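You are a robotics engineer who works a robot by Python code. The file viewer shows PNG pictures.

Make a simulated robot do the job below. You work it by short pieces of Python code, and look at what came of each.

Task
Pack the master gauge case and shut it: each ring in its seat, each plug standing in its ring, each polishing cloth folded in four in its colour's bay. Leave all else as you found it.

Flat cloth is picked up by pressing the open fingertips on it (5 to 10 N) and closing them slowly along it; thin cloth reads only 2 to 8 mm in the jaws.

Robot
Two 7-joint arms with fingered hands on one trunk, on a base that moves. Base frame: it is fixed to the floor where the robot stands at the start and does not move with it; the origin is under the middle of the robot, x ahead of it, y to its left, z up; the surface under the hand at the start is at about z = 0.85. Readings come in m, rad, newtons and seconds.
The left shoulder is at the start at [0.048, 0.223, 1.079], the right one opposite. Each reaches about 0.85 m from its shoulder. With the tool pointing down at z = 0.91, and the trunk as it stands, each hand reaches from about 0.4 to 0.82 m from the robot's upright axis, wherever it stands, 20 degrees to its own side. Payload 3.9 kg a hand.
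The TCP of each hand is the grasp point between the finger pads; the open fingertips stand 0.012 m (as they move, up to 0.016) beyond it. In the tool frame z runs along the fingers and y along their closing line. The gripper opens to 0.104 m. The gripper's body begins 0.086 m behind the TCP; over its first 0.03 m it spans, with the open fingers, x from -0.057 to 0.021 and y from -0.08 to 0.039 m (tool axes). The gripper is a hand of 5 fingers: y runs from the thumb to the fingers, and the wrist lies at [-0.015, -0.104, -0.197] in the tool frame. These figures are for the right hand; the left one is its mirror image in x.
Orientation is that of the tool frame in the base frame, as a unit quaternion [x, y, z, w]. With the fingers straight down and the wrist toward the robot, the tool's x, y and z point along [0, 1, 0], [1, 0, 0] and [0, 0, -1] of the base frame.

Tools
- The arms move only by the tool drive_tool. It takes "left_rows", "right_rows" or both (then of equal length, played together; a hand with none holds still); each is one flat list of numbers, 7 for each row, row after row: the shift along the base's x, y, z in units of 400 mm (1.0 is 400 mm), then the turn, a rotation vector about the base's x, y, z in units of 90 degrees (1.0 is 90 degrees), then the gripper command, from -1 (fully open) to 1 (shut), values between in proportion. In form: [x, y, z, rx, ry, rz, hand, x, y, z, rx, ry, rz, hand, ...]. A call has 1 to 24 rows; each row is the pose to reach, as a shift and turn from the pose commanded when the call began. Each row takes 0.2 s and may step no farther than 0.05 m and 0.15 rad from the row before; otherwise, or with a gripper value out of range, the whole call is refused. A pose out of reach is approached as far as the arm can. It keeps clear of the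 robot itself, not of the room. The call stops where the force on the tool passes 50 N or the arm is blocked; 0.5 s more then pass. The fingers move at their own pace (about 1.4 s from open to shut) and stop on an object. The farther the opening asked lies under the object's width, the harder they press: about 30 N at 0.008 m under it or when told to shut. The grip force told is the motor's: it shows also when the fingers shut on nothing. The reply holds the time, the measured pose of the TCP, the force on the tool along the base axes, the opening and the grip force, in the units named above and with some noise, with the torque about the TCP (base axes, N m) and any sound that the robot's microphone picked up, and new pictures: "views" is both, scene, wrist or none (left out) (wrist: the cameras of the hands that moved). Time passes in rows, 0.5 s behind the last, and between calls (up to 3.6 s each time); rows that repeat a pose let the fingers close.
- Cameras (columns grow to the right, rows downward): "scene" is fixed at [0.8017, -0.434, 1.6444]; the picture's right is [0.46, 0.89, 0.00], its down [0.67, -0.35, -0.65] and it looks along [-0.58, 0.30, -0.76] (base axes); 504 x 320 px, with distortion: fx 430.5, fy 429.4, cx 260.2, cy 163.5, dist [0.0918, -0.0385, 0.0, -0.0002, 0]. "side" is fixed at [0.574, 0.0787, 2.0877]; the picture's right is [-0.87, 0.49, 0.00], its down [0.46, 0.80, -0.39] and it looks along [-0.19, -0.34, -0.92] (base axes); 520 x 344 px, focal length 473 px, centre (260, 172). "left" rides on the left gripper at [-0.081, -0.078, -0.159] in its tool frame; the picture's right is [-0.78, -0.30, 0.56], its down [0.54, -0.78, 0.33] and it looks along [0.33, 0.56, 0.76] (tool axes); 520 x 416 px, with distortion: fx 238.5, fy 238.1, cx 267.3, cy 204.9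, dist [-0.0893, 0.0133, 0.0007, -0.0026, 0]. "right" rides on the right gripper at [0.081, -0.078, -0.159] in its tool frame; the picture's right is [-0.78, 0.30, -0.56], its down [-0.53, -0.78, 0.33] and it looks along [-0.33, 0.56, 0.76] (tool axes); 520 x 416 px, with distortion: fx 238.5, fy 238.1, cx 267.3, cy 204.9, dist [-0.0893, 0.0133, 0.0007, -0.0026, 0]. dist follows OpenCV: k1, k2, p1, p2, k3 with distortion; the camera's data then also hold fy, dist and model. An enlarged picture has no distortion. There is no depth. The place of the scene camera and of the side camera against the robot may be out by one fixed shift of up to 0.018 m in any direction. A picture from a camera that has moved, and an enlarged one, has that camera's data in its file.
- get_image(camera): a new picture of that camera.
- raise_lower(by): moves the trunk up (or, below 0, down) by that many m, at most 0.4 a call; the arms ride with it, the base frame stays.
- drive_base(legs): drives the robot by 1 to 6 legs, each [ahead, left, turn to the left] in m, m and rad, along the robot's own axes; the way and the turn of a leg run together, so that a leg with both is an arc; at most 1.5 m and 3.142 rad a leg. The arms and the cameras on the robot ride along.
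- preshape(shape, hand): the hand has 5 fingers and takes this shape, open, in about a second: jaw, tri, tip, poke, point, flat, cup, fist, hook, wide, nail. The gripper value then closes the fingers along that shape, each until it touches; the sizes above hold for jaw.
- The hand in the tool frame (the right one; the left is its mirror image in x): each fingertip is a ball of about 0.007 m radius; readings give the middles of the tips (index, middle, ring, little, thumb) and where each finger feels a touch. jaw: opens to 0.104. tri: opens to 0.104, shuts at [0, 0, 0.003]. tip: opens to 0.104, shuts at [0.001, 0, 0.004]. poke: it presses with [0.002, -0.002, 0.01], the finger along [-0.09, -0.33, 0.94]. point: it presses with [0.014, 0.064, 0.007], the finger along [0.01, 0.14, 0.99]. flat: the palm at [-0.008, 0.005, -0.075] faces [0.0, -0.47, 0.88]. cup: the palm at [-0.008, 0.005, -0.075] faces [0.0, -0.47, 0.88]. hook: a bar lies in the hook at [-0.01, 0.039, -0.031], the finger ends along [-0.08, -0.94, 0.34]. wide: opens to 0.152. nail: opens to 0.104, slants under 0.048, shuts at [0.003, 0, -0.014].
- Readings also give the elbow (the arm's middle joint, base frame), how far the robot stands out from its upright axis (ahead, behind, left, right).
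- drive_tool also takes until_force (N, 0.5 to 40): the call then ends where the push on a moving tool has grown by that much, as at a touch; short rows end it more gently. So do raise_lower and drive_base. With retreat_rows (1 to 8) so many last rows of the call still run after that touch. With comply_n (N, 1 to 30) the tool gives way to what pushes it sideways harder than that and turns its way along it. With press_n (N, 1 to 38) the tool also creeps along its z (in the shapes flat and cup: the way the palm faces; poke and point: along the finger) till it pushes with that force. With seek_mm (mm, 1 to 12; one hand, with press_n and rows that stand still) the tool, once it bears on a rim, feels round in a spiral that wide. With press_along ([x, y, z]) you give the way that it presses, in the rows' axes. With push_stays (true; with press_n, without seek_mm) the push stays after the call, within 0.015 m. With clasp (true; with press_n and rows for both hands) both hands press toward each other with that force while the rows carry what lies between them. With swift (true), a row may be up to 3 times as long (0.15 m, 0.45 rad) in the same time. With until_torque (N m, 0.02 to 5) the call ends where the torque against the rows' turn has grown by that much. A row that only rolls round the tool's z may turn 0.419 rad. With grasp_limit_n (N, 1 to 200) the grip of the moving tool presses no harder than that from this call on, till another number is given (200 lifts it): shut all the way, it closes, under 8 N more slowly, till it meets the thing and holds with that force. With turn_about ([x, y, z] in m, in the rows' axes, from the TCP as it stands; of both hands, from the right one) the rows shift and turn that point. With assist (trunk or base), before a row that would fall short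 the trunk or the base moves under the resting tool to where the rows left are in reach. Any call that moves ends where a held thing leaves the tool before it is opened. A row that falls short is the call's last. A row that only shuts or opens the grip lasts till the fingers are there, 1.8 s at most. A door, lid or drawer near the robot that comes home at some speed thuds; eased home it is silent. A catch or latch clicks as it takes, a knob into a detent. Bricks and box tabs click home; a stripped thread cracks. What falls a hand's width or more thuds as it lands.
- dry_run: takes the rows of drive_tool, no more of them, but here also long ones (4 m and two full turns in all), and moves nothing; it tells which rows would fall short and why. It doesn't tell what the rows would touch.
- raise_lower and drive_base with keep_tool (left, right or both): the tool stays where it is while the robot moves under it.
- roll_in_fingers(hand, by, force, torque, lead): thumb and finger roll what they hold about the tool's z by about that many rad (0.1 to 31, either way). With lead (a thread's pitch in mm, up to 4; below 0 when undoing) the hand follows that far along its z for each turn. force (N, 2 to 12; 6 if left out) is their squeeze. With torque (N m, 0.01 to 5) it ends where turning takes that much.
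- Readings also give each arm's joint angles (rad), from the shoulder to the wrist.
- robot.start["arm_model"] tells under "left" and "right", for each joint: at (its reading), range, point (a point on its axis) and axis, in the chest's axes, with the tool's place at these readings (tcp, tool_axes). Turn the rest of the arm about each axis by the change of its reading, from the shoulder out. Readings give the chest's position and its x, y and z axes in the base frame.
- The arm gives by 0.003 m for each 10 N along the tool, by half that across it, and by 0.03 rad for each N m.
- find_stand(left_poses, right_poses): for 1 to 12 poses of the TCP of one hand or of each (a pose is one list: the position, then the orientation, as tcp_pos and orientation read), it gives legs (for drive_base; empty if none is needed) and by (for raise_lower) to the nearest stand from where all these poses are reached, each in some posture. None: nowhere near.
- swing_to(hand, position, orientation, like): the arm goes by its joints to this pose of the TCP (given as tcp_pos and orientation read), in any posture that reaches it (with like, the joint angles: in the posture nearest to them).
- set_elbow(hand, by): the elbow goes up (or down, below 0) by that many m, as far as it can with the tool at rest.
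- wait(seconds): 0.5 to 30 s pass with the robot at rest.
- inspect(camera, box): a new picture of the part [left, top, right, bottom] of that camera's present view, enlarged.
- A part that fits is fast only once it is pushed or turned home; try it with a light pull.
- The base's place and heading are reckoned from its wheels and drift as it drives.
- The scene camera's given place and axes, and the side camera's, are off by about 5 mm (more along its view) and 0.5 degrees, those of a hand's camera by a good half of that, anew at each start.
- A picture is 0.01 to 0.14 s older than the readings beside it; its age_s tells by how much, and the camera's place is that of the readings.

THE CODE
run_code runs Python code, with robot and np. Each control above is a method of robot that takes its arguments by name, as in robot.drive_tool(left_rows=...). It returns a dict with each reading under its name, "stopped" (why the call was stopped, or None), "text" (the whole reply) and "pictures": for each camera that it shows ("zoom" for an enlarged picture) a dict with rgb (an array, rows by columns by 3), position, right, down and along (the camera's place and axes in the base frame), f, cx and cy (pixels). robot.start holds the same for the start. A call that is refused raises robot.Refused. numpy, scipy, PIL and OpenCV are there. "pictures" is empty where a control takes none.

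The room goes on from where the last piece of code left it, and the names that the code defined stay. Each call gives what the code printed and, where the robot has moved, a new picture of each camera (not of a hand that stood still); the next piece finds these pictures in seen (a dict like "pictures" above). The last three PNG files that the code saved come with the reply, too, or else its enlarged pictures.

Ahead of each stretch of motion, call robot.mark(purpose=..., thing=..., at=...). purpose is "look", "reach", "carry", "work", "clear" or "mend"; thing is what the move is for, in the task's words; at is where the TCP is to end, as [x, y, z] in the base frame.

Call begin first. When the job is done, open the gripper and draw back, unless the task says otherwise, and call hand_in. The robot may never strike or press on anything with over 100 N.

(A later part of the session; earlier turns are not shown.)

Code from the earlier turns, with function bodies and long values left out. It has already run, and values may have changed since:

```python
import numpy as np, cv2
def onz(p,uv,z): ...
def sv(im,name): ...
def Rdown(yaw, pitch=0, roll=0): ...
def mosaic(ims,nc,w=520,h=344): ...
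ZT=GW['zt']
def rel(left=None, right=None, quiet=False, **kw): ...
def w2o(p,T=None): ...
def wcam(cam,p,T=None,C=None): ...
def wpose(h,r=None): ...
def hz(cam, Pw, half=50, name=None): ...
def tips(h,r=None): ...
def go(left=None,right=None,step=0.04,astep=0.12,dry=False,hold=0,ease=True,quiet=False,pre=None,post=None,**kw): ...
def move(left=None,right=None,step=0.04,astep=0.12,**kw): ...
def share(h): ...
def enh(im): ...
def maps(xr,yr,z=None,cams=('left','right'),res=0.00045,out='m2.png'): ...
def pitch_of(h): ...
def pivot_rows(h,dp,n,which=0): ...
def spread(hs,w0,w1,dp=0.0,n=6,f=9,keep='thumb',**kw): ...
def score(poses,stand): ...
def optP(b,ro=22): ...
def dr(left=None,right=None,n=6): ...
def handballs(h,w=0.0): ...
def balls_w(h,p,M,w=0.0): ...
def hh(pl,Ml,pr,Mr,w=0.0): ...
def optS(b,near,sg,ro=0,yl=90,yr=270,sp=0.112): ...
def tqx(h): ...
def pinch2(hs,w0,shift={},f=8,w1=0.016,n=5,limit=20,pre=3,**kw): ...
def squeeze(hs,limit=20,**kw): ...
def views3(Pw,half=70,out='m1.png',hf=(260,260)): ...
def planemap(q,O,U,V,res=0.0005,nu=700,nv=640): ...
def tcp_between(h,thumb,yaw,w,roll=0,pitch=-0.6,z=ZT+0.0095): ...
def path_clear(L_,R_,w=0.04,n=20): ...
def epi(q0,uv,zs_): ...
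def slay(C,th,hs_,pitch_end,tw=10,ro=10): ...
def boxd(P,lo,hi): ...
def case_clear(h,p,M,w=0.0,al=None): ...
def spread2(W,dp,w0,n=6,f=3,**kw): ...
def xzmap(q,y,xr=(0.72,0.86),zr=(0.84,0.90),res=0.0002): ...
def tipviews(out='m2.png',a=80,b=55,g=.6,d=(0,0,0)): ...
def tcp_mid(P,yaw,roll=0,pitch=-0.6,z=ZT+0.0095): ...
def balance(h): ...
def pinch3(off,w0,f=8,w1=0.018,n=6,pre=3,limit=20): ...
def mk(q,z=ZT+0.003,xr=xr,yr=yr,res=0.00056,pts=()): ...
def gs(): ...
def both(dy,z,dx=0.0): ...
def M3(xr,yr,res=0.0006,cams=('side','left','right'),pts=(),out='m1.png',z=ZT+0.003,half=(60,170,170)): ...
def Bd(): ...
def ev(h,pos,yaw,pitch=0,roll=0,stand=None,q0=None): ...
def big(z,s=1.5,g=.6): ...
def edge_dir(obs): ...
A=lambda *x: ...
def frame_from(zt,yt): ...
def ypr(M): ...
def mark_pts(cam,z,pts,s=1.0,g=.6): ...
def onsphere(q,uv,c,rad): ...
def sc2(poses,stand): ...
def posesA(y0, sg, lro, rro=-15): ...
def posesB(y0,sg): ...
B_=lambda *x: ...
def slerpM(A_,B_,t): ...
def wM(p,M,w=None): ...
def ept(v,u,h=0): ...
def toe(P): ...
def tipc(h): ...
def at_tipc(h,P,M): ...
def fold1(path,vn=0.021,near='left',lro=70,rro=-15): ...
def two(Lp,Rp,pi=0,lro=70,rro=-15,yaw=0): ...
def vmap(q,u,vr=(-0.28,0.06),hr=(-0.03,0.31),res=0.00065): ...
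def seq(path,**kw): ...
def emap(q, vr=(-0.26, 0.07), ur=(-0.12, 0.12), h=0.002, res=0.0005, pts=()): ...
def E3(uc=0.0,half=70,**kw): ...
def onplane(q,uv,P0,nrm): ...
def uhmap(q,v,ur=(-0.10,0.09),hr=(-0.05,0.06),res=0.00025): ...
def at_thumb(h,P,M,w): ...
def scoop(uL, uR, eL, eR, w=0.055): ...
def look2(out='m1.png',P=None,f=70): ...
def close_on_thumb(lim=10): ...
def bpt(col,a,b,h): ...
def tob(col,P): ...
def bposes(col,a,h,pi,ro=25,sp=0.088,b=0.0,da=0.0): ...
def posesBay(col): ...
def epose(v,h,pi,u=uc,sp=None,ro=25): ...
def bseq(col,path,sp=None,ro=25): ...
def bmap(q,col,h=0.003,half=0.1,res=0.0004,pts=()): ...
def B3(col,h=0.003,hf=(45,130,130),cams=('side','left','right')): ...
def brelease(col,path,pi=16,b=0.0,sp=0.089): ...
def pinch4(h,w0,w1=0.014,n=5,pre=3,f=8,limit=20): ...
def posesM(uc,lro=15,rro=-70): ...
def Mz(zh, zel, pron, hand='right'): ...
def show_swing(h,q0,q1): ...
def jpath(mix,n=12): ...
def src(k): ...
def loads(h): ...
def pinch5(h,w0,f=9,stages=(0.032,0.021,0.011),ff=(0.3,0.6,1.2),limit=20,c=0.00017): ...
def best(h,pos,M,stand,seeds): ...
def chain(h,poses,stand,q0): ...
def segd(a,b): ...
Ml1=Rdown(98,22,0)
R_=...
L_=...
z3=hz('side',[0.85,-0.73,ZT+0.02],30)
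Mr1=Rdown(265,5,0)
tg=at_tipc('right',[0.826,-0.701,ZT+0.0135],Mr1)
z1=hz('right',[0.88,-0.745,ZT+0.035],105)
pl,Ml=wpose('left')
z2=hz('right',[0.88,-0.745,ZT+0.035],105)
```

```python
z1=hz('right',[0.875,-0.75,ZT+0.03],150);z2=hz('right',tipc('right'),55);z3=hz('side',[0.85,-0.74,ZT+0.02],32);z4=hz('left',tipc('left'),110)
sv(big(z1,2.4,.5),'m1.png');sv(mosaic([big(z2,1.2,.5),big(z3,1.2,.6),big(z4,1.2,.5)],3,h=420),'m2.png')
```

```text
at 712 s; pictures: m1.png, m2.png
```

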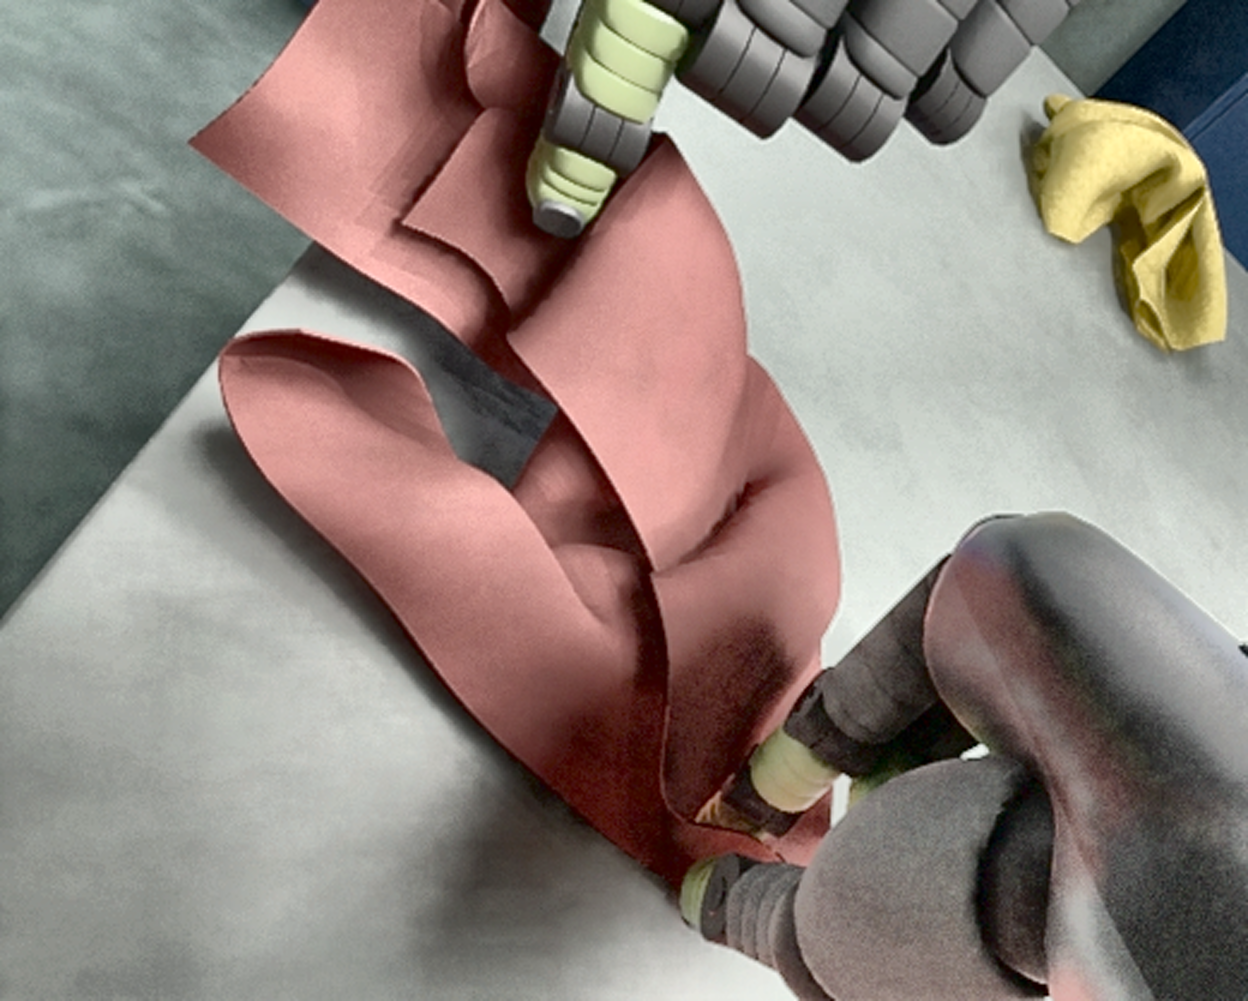

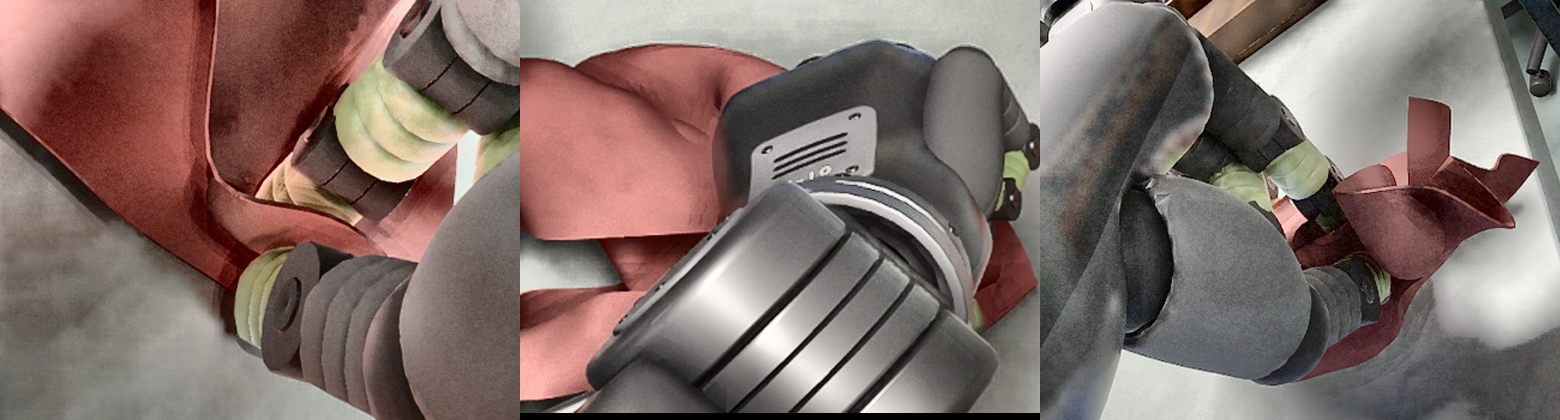

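```python
q1=wcam('right',z1)
for uv in((500,560),(480,520),(560,500),(515,490),(225,355),(430,480)):
    print(uv,[onz(q1,np.array(uv)/2.4,ZT+h_).round(3) for h_ in(0.005,0.02)])
```

```text
(500, 560) [array([ 0.893, -0.742,  0.855]), array([ 0.895, -0.731,  0.87 ])]
(480, 520) [array([ 0.9  , -0.749,  0.855]), array([ 0.902, -0.737,  0.87 ])]
(560, 500) [array([ 0.887, -0.766,  0.855]), array([ 0.889, -0.752,  0.87 ])]
(515, 490) [array([ 0.897, -0.761,  0.855]), array([ 0.898, -0.748,  0.87 ])]
(225, 355) [array([ 0.955, -0.752,  0.855]), array([ 0.952, -0.74 ,  0.87 ])]
(430, 480) [array([ 0.913, -0.751,  0.855]), array([ 0.913, -0.739,  0.87 ])]
at 712 s; pictures: none, as the robot has not moved
```

```python
Mr1=Rdown(268,15,0);pl,Ml=wpose('left');Ml1=Rdown(100,26,0)
R_=[wM(at_tipc('right',[0.828,-0.702,ZT+0.03],Rdown(266,8,0)),Rdown(266,8,0)),wM(at_tipc('right',[0.858,-0.716,ZT+0.045],Mr1),Mr1),wM(at_tipc('right',[0.880,-0.730,ZT+0.03],Mr1),Mr1)]
L_=[wM(at_tipc('left',[0.922,-0.806,ZT+0.06],Ml1),Ml1)]
c_=path_clear(L_,R_,0.004,n=30);print(c_)
if c_>0.012:
    robot.mark(purpose='mend',thing='red polishing cloth',at=R_[-1][0].tolist())
    r=move(L_,R_,step=0.014,astep=0.07,quiet=True,grasp_limit_n=5);gs()
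    z1=hz('right',[0.905,-0.765,ZT+0.03],140);sv(big(z1,2.0,.5),'m1.png')
```

```text
0.02779731335015718
left [ 0.9228 -0.8061  0.9105] w 0.0053 g 4.9 tips d [-0.0006  0.0161  0.0026] F [-0.3, 0.3, 0.0]
right [ 0.8844 -0.73    0.8794] w 0.0 g 4.4 tips d [0.003  0.0149 0.0008] F [-1.3, -1.0, 0.2]
at 714 s; pictures: scene, right, left, side, m1.png
```

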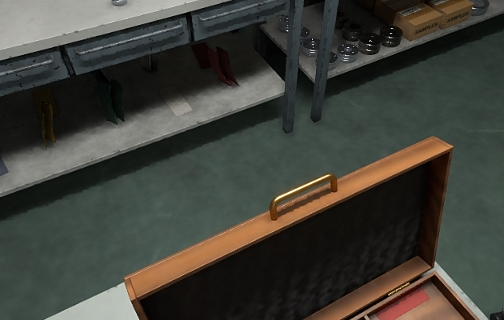

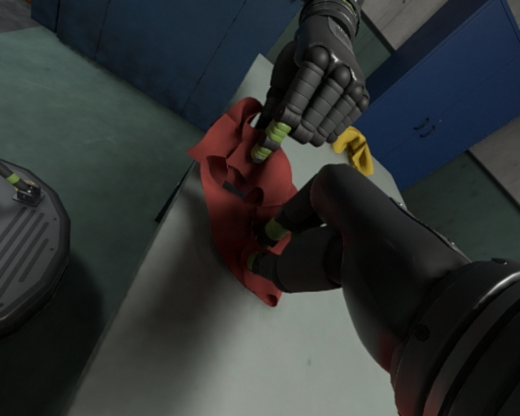

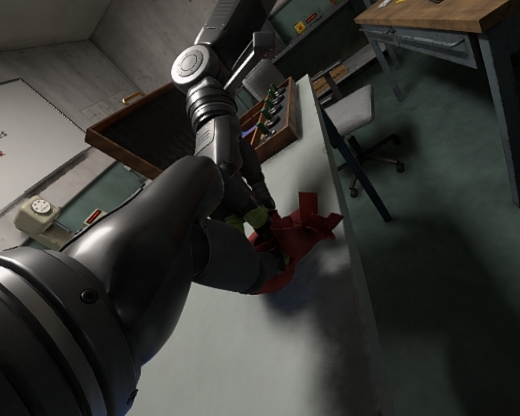

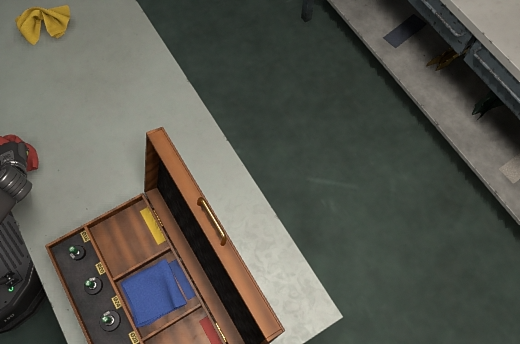

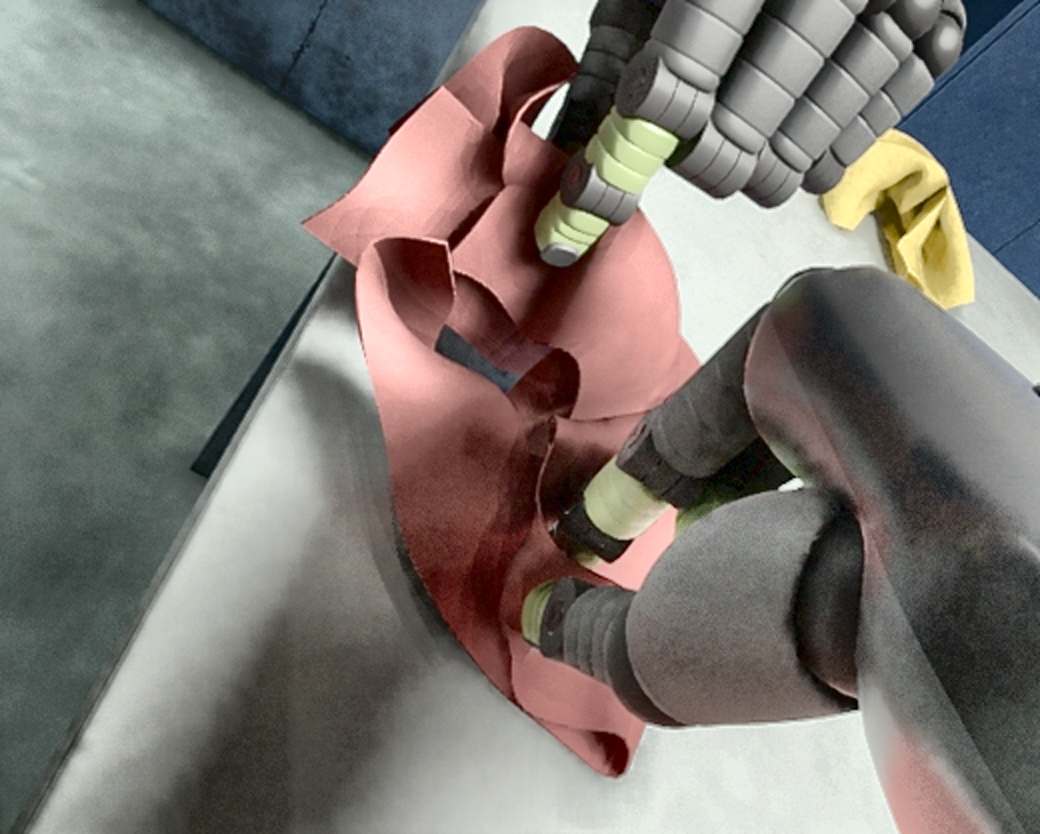

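```python
q1=wcam('right',z1)
for uv in((480,440),(470,500),(435,345),(505,390),(450,245),(400,530),(620,770),(545,420),(575,380)):
    print(uv,[onz(q1,np.array(uv)/2.0,ZT+h_).round(3) for h_ in(0.005,0.02)])
print(tips('right')[[0,4]].round(4),tipc('left').round(4))
sv(np.hstack([mk(q1,ZT+0.008,(0.82,0.99),(-0.84,-0.66),0.0003,list(tips('right')[[0,4]]))]),'m1.png')
```

```text
(480, 440) [array([ 0.905, -0.774,  0.855]), array([ 0.911, -0.759,  0.87 ])]
(470, 500) [array([ 0.903, -0.754,  0.855]), array([ 0.909, -0.741,  0.87 ])]
(435, 345) [array([ 0.927, -0.798,  0.855]), array([ 0.931, -0.781,  0.87 ])]
(505, 390) [array([ 0.902, -0.798,  0.855]), array([ 0.908, -0.781,  0.87 ])]
(450, 245) [array([ 0.935, -0.843,  0.855]), array([ 0.938, -0.822,  0.87 ])]
(400, 530) [array([ 0.918, -0.735,  0.855]), array([ 0.922, -0.724,  0.87 ])]
(620, 770) [array([ 0.846, -0.704,  0.855]), array([ 0.858, -0.695,  0.87 ])]
(545, 420) [array([ 0.887, -0.796,  0.855]), array([ 0.894, -0.779,  0.87 ])]
(575, 380) [array([ 0.88 , -0.821,  0.855]), array([ 0.888, -0.801,  0.87 ])]
[[ 0.8848 -0.7374  0.8764]
 [ 0.8823 -0.7227  0.8733]] [ 0.9234 -0.8055  0.9083]
at 714 s; pictures: m1.png
```

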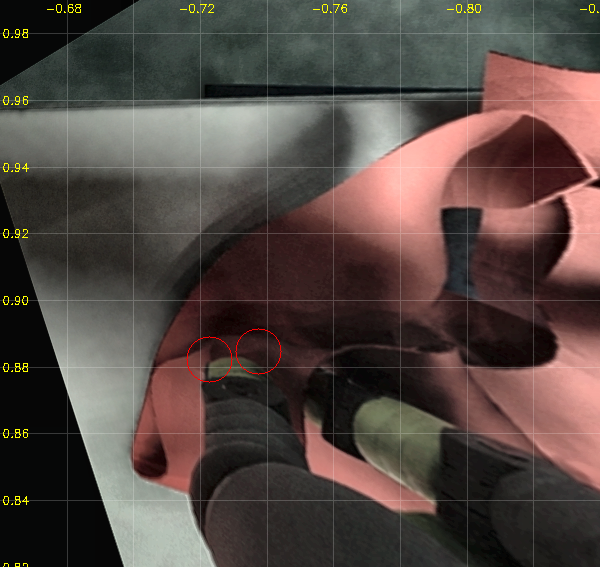

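```python
Mr1=Rdown(268,12,0);Ml1=Rdown(100,26,0)
R_=[wM(at_tipc('right',[0.895,-0.750,ZT+0.027],Mr1),Mr1),wM(at_tipc('right',[0.896,-0.755,ZT+0.013],Mr1),Mr1)]
L_=[wM(at_tipc('left',[0.926,-0.824,ZT+0.058],Ml1),Ml1),wM(at_tipc('left',[0.926,-0.826,ZT+0.058],Ml1),Ml1)]
c_=path_clear(L_,R_,0.004,n=30);print(c_)
if c_>0.012:
    robot.mark(purpose='mend',thing='red polishing cloth',at=R_[-1][0].tolist())
    r=move(L_,R_,step=0.011,quiet=True)
    r=rel(right=[(0,0,0)]*4,press_n=9,press_along=[0,0,-1],push_stays=True,quiet=True);gs()
    z1=hz('right',[0.915,-0.80,ZT+0.03],130)
    pl,Ml=wpose('left')
    robot.mark(purpose='mend',thing='red polishing cloth',at=w2o(pl+[0.01,-0.042,0.008]).tolist())
    r=go([wM(pl+[0.01,-0.042,0.008],Ml)],step=0.005,ease=False,quiet=True,grasp_limit_n=3,pre={'left':1.0});gs()
    z2=hz('right',[0.915,-0.80,ZT+0.03],130)
    sv(np.hstack([big(z1,1.5,.5),big(z2,1.5,.5)]),'m1.png')
```

```text
0.012610507679796507
left [ 0.9252 -0.8274  0.9125] w 0.0053 g 4.8 tips d [-0.0006  0.0161  0.0026] F [-0.5, 0.2, -0.1]
right [ 0.8962 -0.7571  0.8656] w 0.0 g 5.1 tips d [0.0027 0.0138 0.0011] F [0.4, 2.0, 10.1]
left [ 0.9355 -0.8704  0.9185] w 0.0027 g 2.7 tips d [-0.0018  0.0172  0.0009] F [-0.1, -0.8, 0.3]
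right [ 0.8963 -0.7572  0.8656] w 0.0 g 5.2 tips d [0.0027 0.0138 0.0011] F [-0.3, 2.7, 10.7]
at 719 s; pictures: scene, right, left, side, m1.png
```

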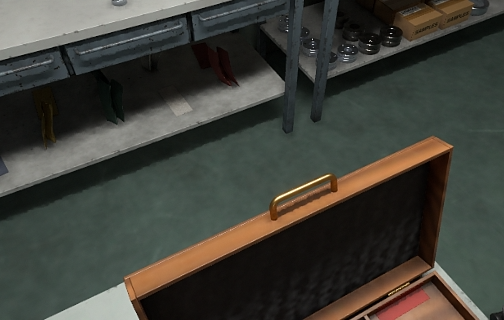

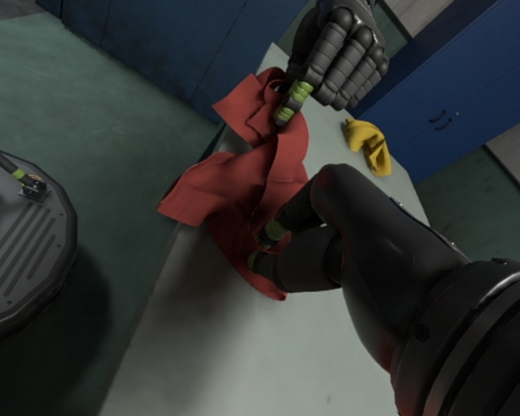

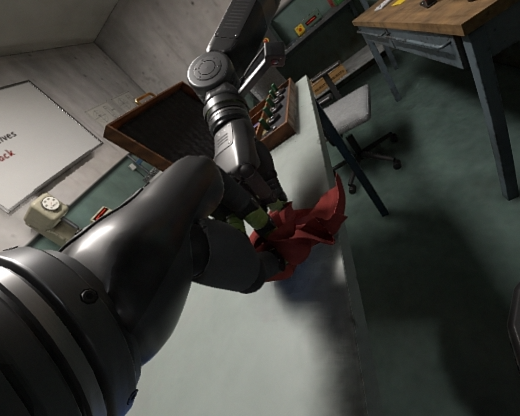

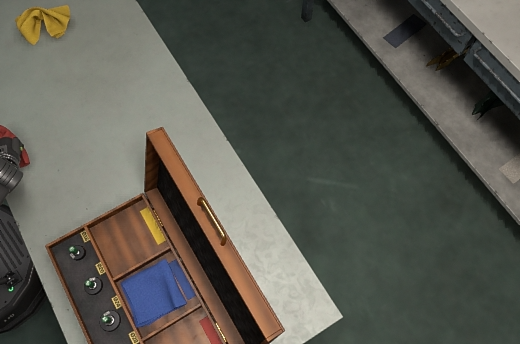

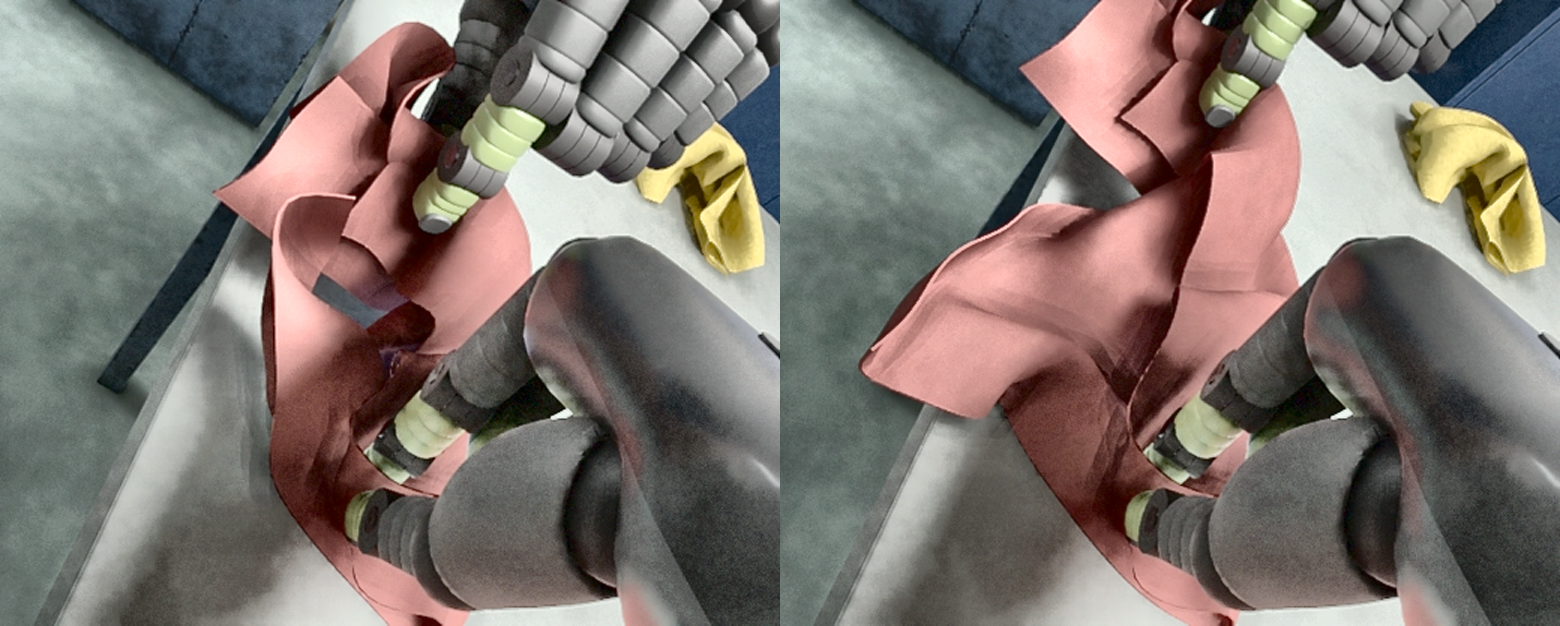

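```python
pl,Ml=wpose('left')
robot.mark(purpose='mend',thing='red polishing cloth',at=w2o(pl+[0.006,-0.024,0.006]).tolist())
r=go([wM(pl+[0.006,-0.024,0.006],Ml)],step=0.004,ease=False,quiet=True);gs()
z2=hz('right',[0.925,-0.83,ZT+0.04],130);z3=hz('left',tipc('left'),110)
sv(np.hstack([big(z2,1.5,.5),big(z3,1.5,.5)]),'m1.png');print(np.linalg.norm(tipc('left')-tipc('right')))
```

```text
left [ 0.9409 -0.8935  0.9238] w 0.0027 g 3.0 tips d [-0.0005  0.0162  0.0016] F [-0.9, 0.4, -1.0]
right [ 0.8965 -0.7576  0.8655] w 0.0 g 5.4 tips d [0.0027 0.0138 0.0011] F [0.3, 0.3, 8.8]
0.15445428099564115
at 721 s; pictures: scene, left, side, m1.png
```

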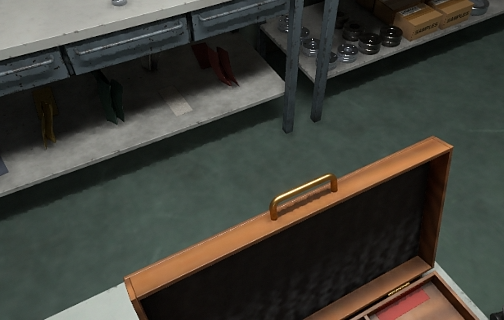

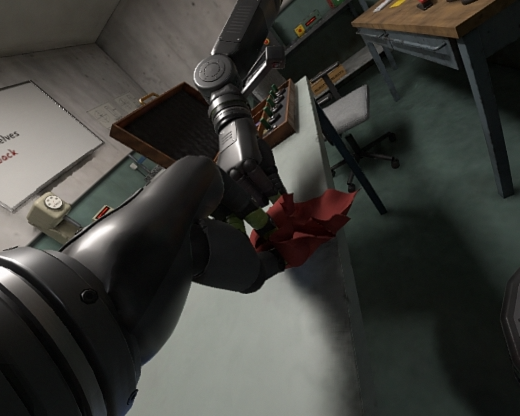

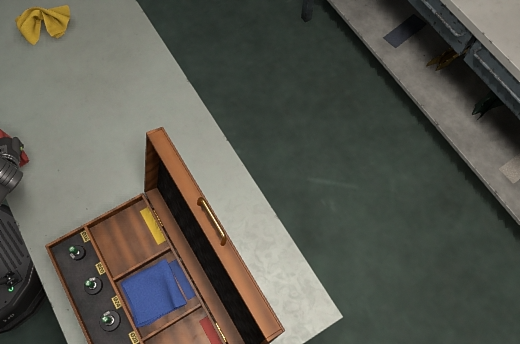

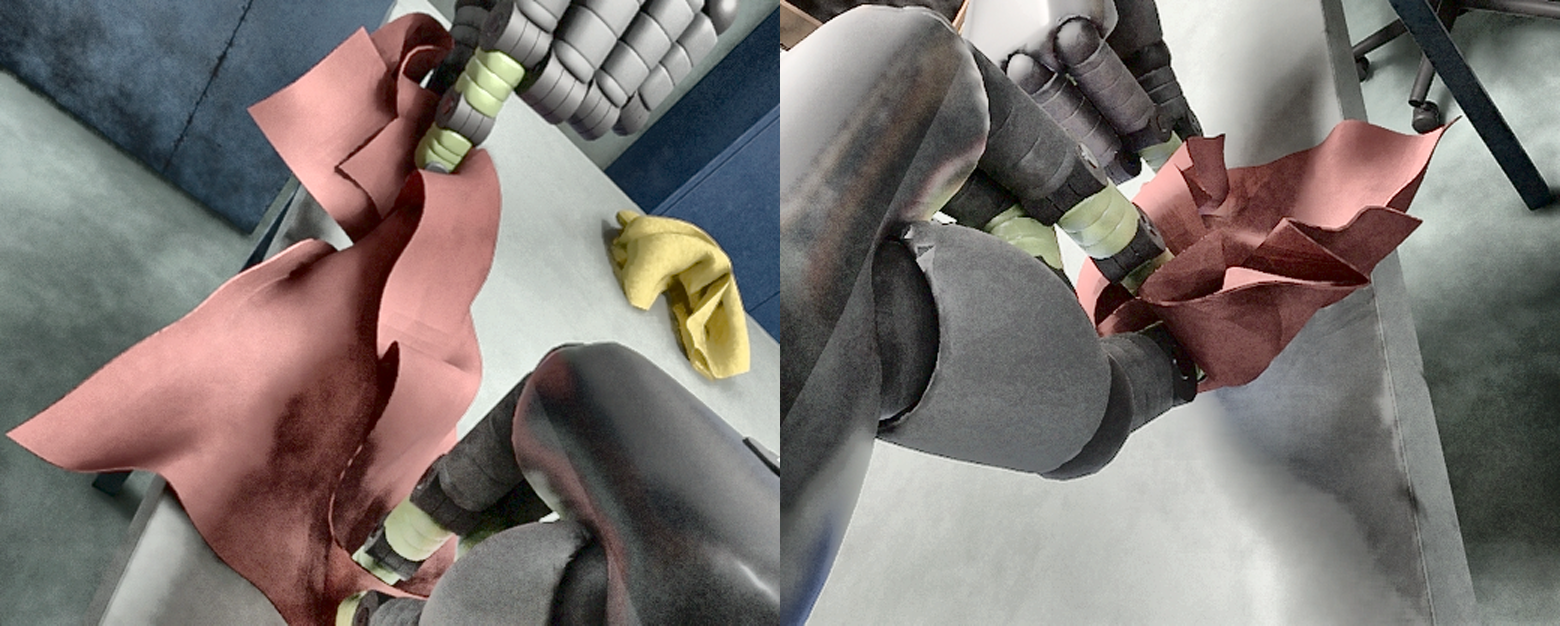

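```python
pl,Ml=wpose('left')
robot.mark(purpose='mend',thing='red polishing cloth',at=w2o(pl+[0.005,-0.019,0.006]).tolist())
r=go([wM(pl+[0.005,-0.019,0.006],Ml)],step=0.0035,ease=False,quiet=True);gs()
z2=hz('right',[0.925,-0.84,ZT+0.04],130);z3=hz('left',tipc('left'),110)
sv(np.hstack([big(z2,1.5,.5),big(z3,1.5,.5)]),'m1.png');print(np.linalg.norm(tipc('left')-tipc('right')))
```

```text
left [ 0.9453 -0.9114  0.9311] w 0.0027 g 3.4 tips d [-0.0028  0.0164  0.0019] F [-1.0, 0.8, 0.0]
right [ 0.8962 -0.759   0.8652] w 0.0 g 5.1 tips d [0.0032 0.0137 0.0025] F [0.2, -0.7, 9.1]
0.1728137966189051
at 723 s; pictures: scene, left, side, m1.png
```

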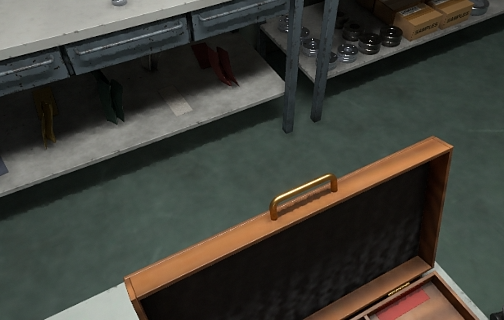

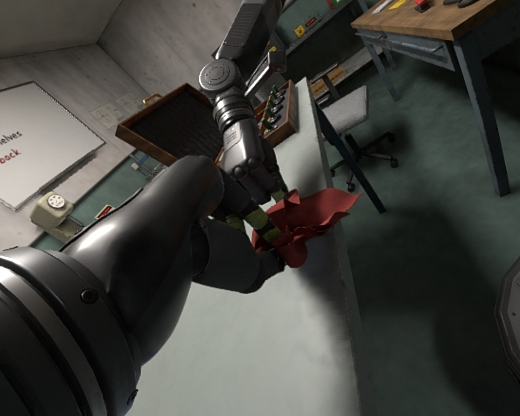

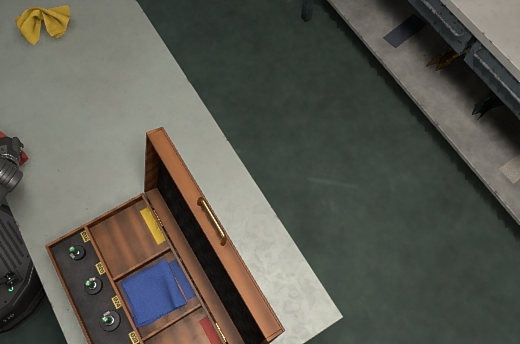

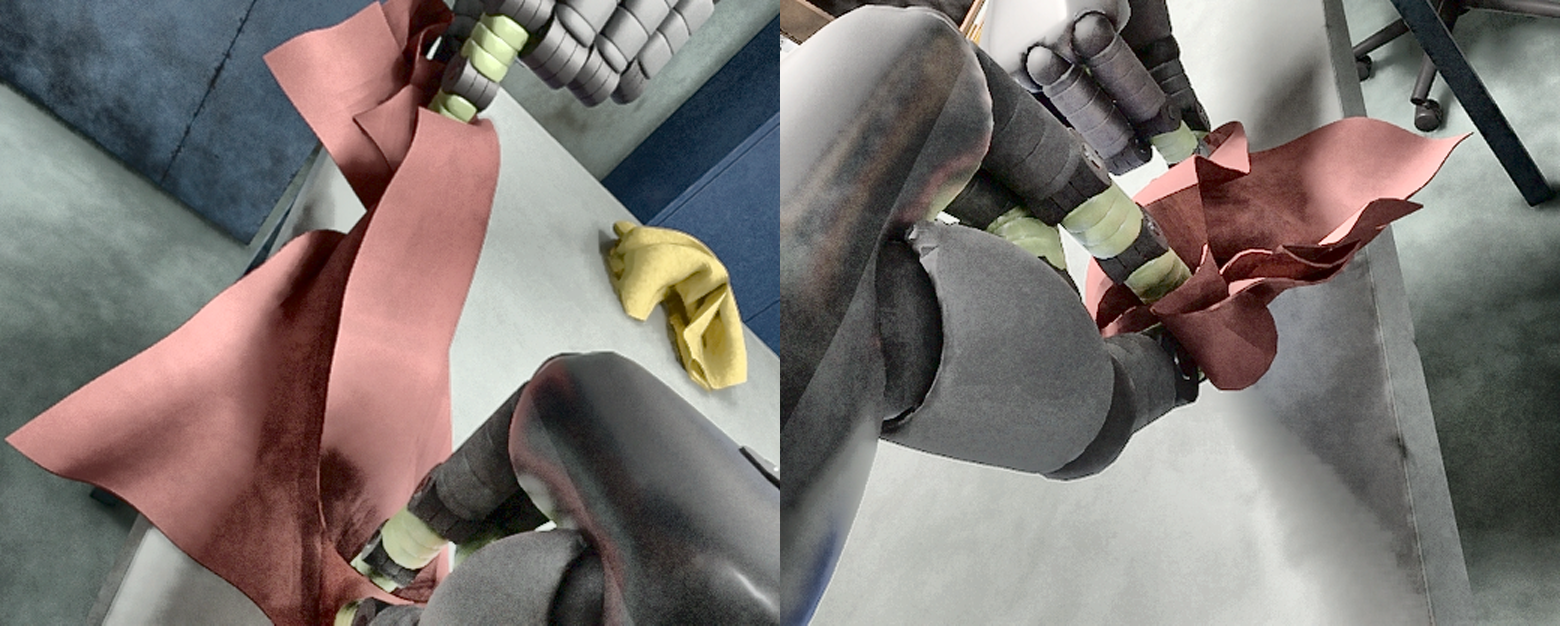

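```python
pl,Ml=wpose('left')
robot.mark(purpose='mend',thing='red polishing cloth',at=w2o(pl+[0.004,-0.013,0.007]).tolist())
r=go([wM(pl+[0.004,-0.013,0.007],Ml)],step=0.003,ease=False,quiet=True,grasp_limit_n=2);gs()
z2=hz('right',[0.925,-0.85,ZT+0.045],130);z3=hz('left',tipc('left'),110)
sv(np.hstack([big(z2,1.5,.5),big(z3,1.5,.5)]),'m1.png');print(np.linalg.norm(tipc('left')-tipc('right')))
```

```text
left [ 0.9487 -0.9265  0.9377] w 0.0002 g 2.7 tips d [-0.0021  0.0176  0.0024] F [-0.7, 1.2, 0.0]
right [ 0.8964 -0.7591  0.8652] w 0.0 g 4.4 tips d [0.0032 0.0137 0.0025] F [1.5, 0.0, 9.1]
0.18845116421607758
at 725 s; pictures: scene, left, side, m1.png
```

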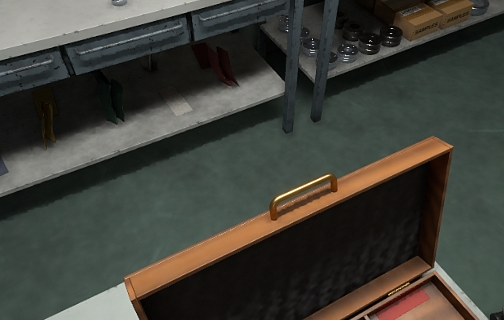

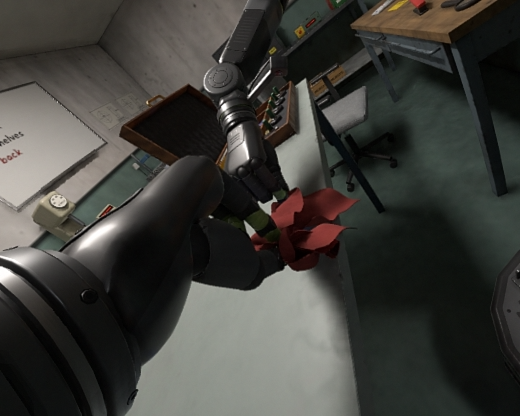

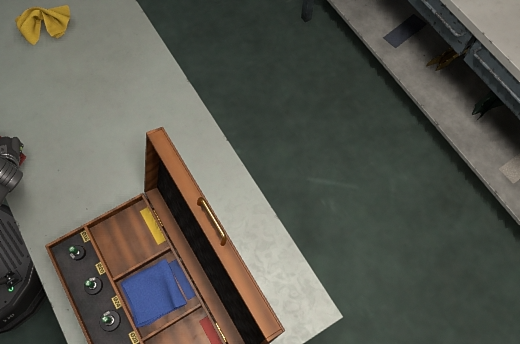

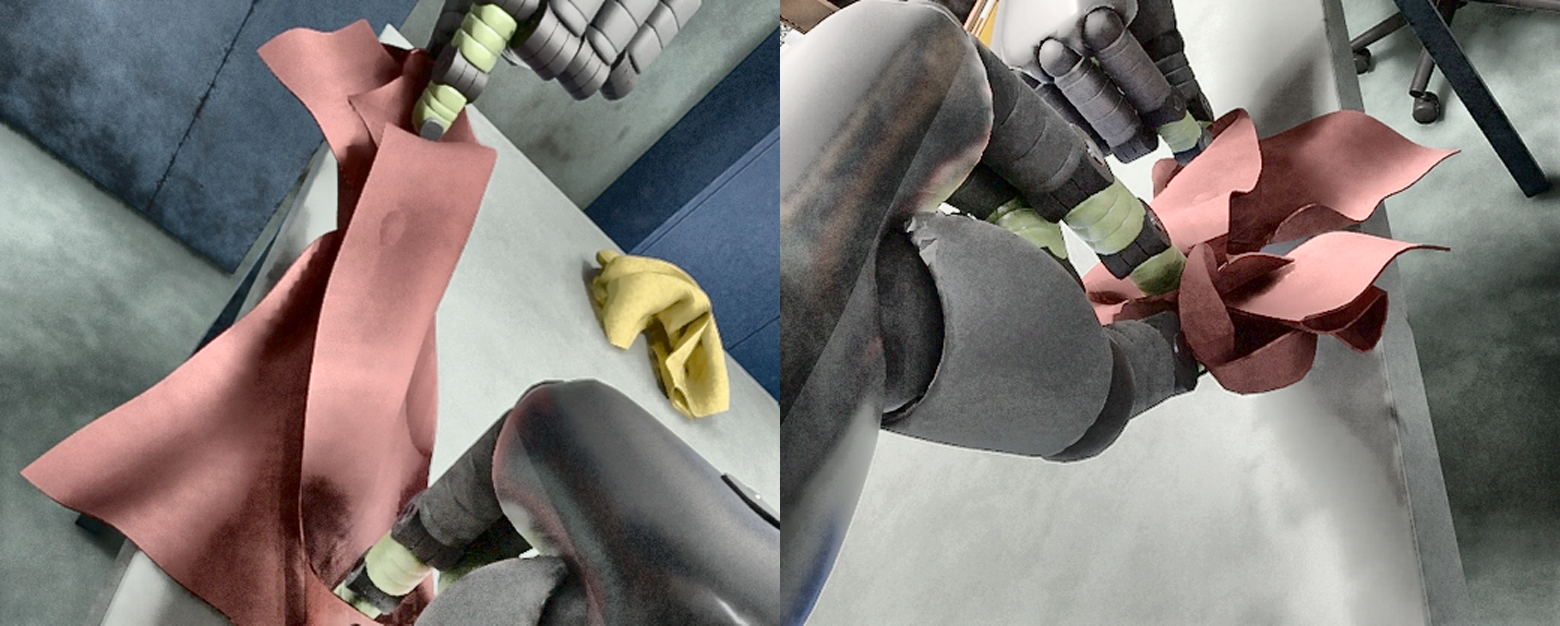

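```python
pl,Ml=wpose('left')
robot.mark(purpose='mend',thing='red polishing cloth',at=w2o(pl+[0.004,-0.011,0.009]).tolist())
r=go([wM(pl+[0.004,-0.011,0.009],Ml)],step=0.003,ease=False,quiet=True);gs()
z2=hz('right',[0.935,-0.89,ZT+0.06],90);z3=hz('left',tipc('left'),110)
sv(np.hstack([big(z2,1.5,.5),big(z3,1.5,.5)]),'m1.png');print(np.linalg.norm(tipc('left')-tipc('right')))
```

```text
left [ 0.9524 -0.9355  0.9473] w 0.0002 g 1.8 tips d [-0.0021  0.0158  0.002 ] F [-0.9, 1.5, -1.2]
right [ 0.8964 -0.7594  0.8651] w 0.0 g 5.0 tips d [0.0026 0.0121 0.0028] F [0.7, -0.8, 8.0]
0.1993750798030725
at 727 s; pictures: scene, left, side, m1.png
```

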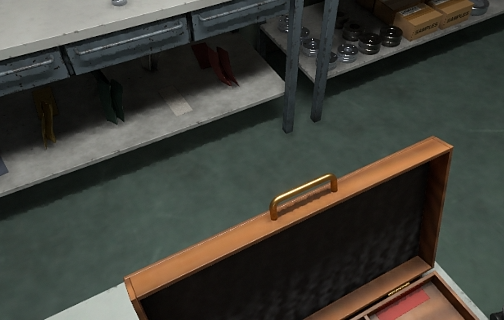

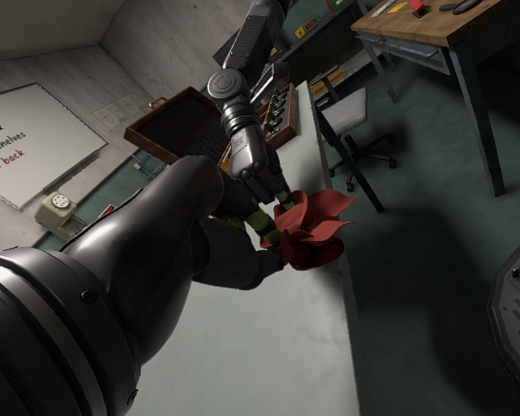

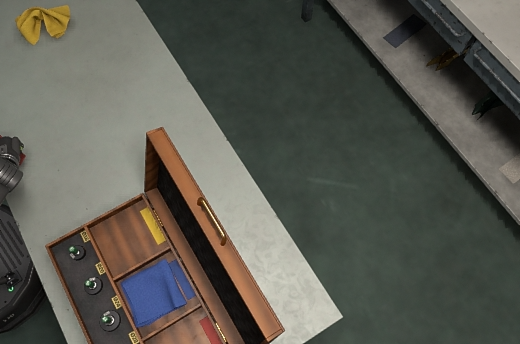

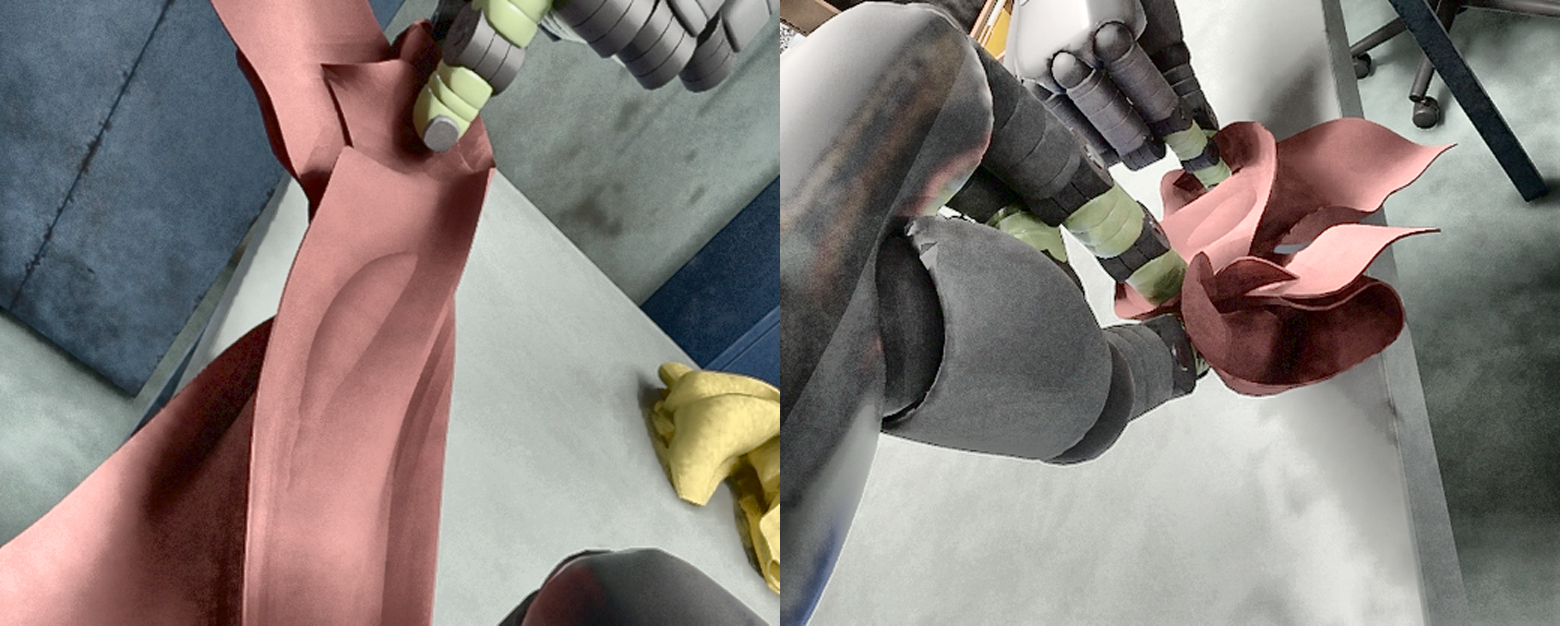

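```python
pl,Ml=wpose('left');Ml1=Rdown(100,30,0);Mr1=Rdown(272,12,0)
tr=tipc('right')
L_=[wM(at_tipc('left',[0.938,-0.935,ZT+0.065],Ml1),Ml1),wM(at_tipc('left',[0.930,-0.94,ZT+0.045],Ml1),Ml1)]
R_=[wM(at_tipc('right',tr+[0.004,-0.004,0.025],Mr1),Mr1),wM(at_tipc('right',[0.925,-0.79,ZT+0.055],Mr1),Mr1),wM(at_tipc('right',[0.935,-0.83,ZT+0.05],Mr1),Mr1)]
c_=path_clear(L_,R_,0.004,n=30);print(c_)
if c_>0.012:
    robot.mark(purpose='mend',thing='red polishing cloth',at=R_[-1][0].tolist())
    r=move(L_,R_,step=0.014,astep=0.07,quiet=True,grasp_limit_n=4);gs()
    z1=hz('right',[0.935,-0.87,ZT+0.03],140);z3=hz('left',tipc('left'),110);sv(np.hstack([big(z1,1.5,.5),big(z3,1.5,.5)]),'m1.png')
    q1=wcam('right',z1);sv(mk(q1,ZT+0.008,(0.85,1.02),(-0.96,-0.76),0.0003,list(tips('right')[[0,4]])),'m2.png')
```

```text
0.05174483108966889
left [ 0.9317 -0.9433  0.8975] w 0.0002 g 3.7 tips d [-0.0021  0.016   0.0035] F [-0.5, -0.1, 0.1]
right [ 0.9363 -0.8251  0.8999] w 0.0 g 3.3 tips d [0.0045 0.0127 0.0006] F [1.3, 0.4, 0.2]
at 730 s; pictures: scene, right, left, side, m1.png, m2.png
```

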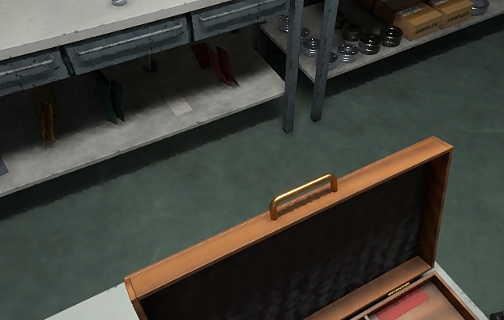

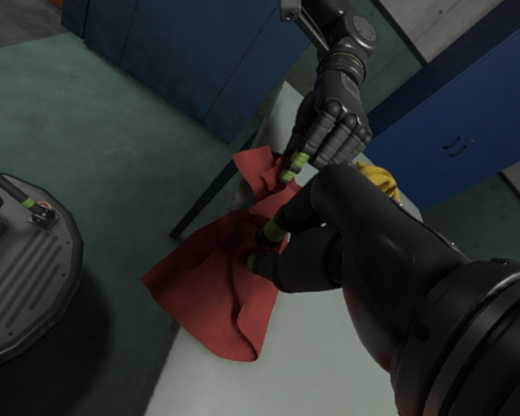

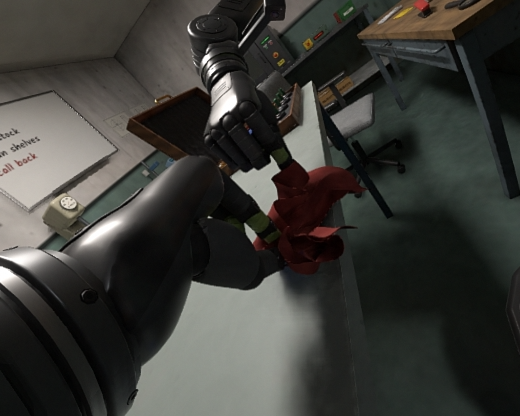

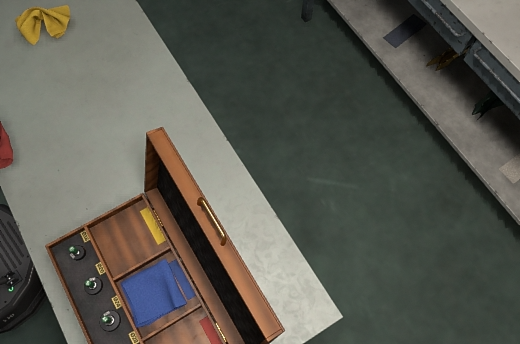

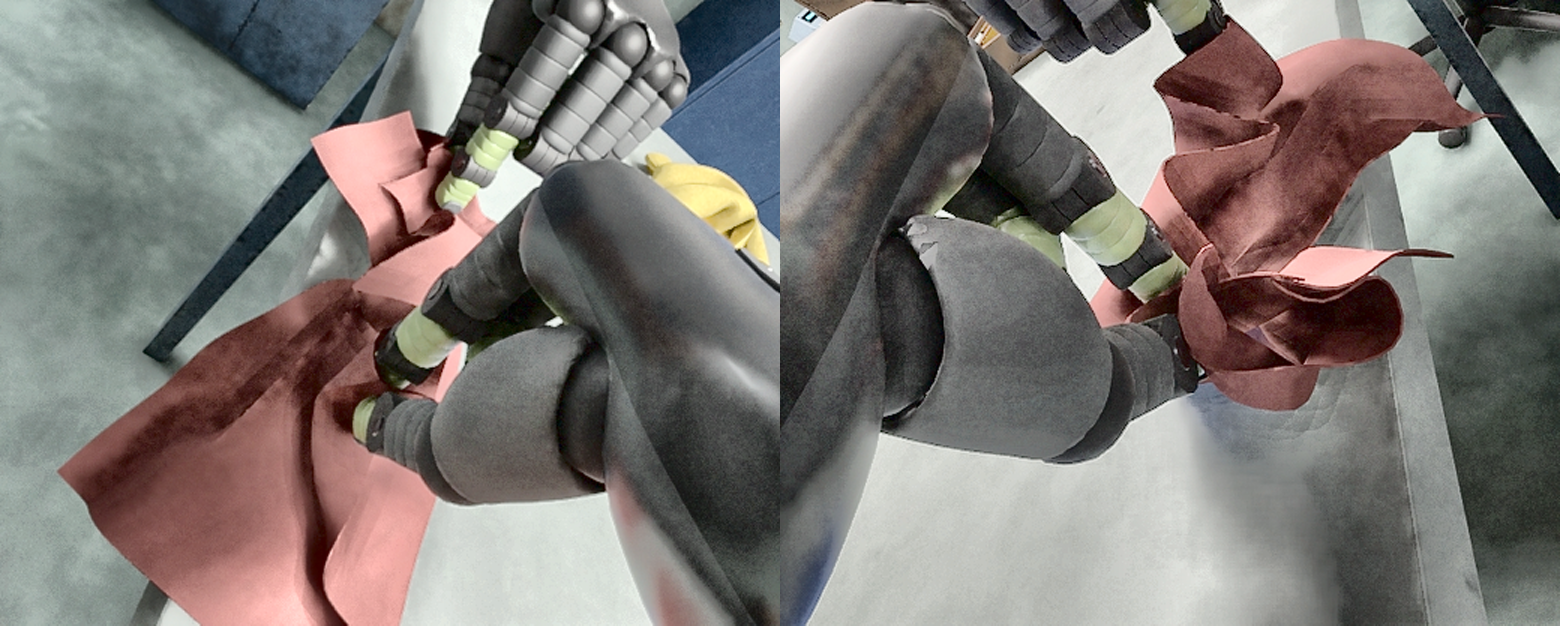

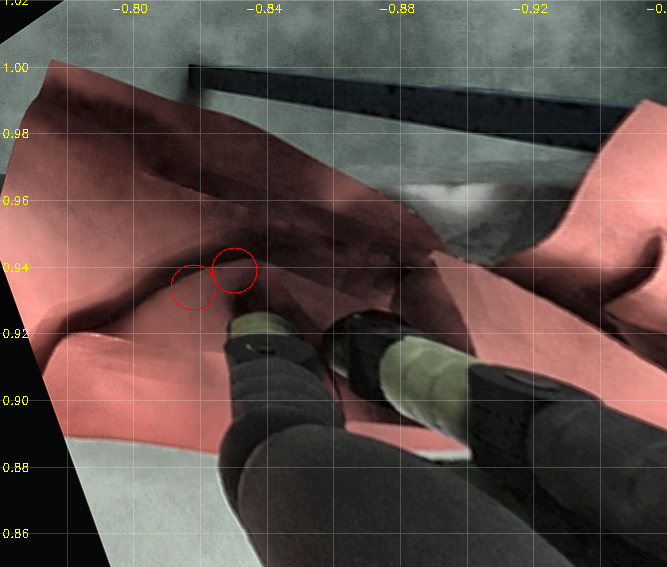

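```python
Mr1=Rdown(272,22,0)
R_=[wM(at_tipc('right',[0.947,-0.852,ZT+0.034],Mr1),Mr1),wM(at_tipc('right',[0.948,-0.857,ZT+0.015],Mr1),Mr1)]
pl,Ml=wpose('left');c_=path_clear([wM(pl,Ml)],R_,0.004,n=20);print(c_)
if c_>0.012:
    robot.mark(purpose='mend',thing='red polishing cloth',at=R_[-1][0].tolist())
    r=move(right=R_,step=0.011,quiet=True)
    r=rel(right=[(0,0,0)]*4,press_n=9,press_along=[0,0,-1],push_stays=True,quiet=True);gs();print(tips('right')[[0,4]].round(4))
    z1=hz('left',tipc('left')+[0,0.04,-0.01],110)
    robot.mark(purpose='mend',thing='red polishing cloth',at=w2o(pl+[-0.002,-0.045,0.03]).tolist())
    r=go([wM(pl+[-0.002,-0.045,0.03],Ml)],step=0.005,ease=False,quiet=True,grasp_limit_n=2.5,pre={'left':1.0});gs()
    z2=hz('right',[0.935,-0.95,ZT+0.05],90);z3=hz('left',tipc('left'),110)
    sv(mosaic([big(z,1.2,.5) for z in(z1,z2,z3)],3,h=420),'m1.png');print(np.linalg.norm(tipc('left')-tipc('right')))
```

```text
0.0373859622654535
left [ 0.932  -0.9436  0.8986] w 0.0002 g 4.5 tips d [-0.0021  0.016   0.0035] F [0.5, 0.0, -0.4]
right [ 0.9472 -0.8584  0.8668] w 0.0 g 4.2 tips d [0.0042 0.0128 0.0017] F [1.6, 0.2, 8.3]
[[ 0.9493 -0.8657  0.8645]
 [ 0.9447 -0.8534  0.8613]]
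left [ 0.9278 -0.9881  0.9257] w 0.0002 g 2.7 tips d [-0.0017  0.0154  0.0017] F [-0.7, 0.1, 0.4]
right [ 0.9477 -0.8582  0.8664] w 0.0 g 3.8 tips d [0.0042 0.0128 0.0017] F [1.2, 0.4, 9.1]
0.14135638433174855
at 737 s; pictures: scene, right, left, side, m1.png
```

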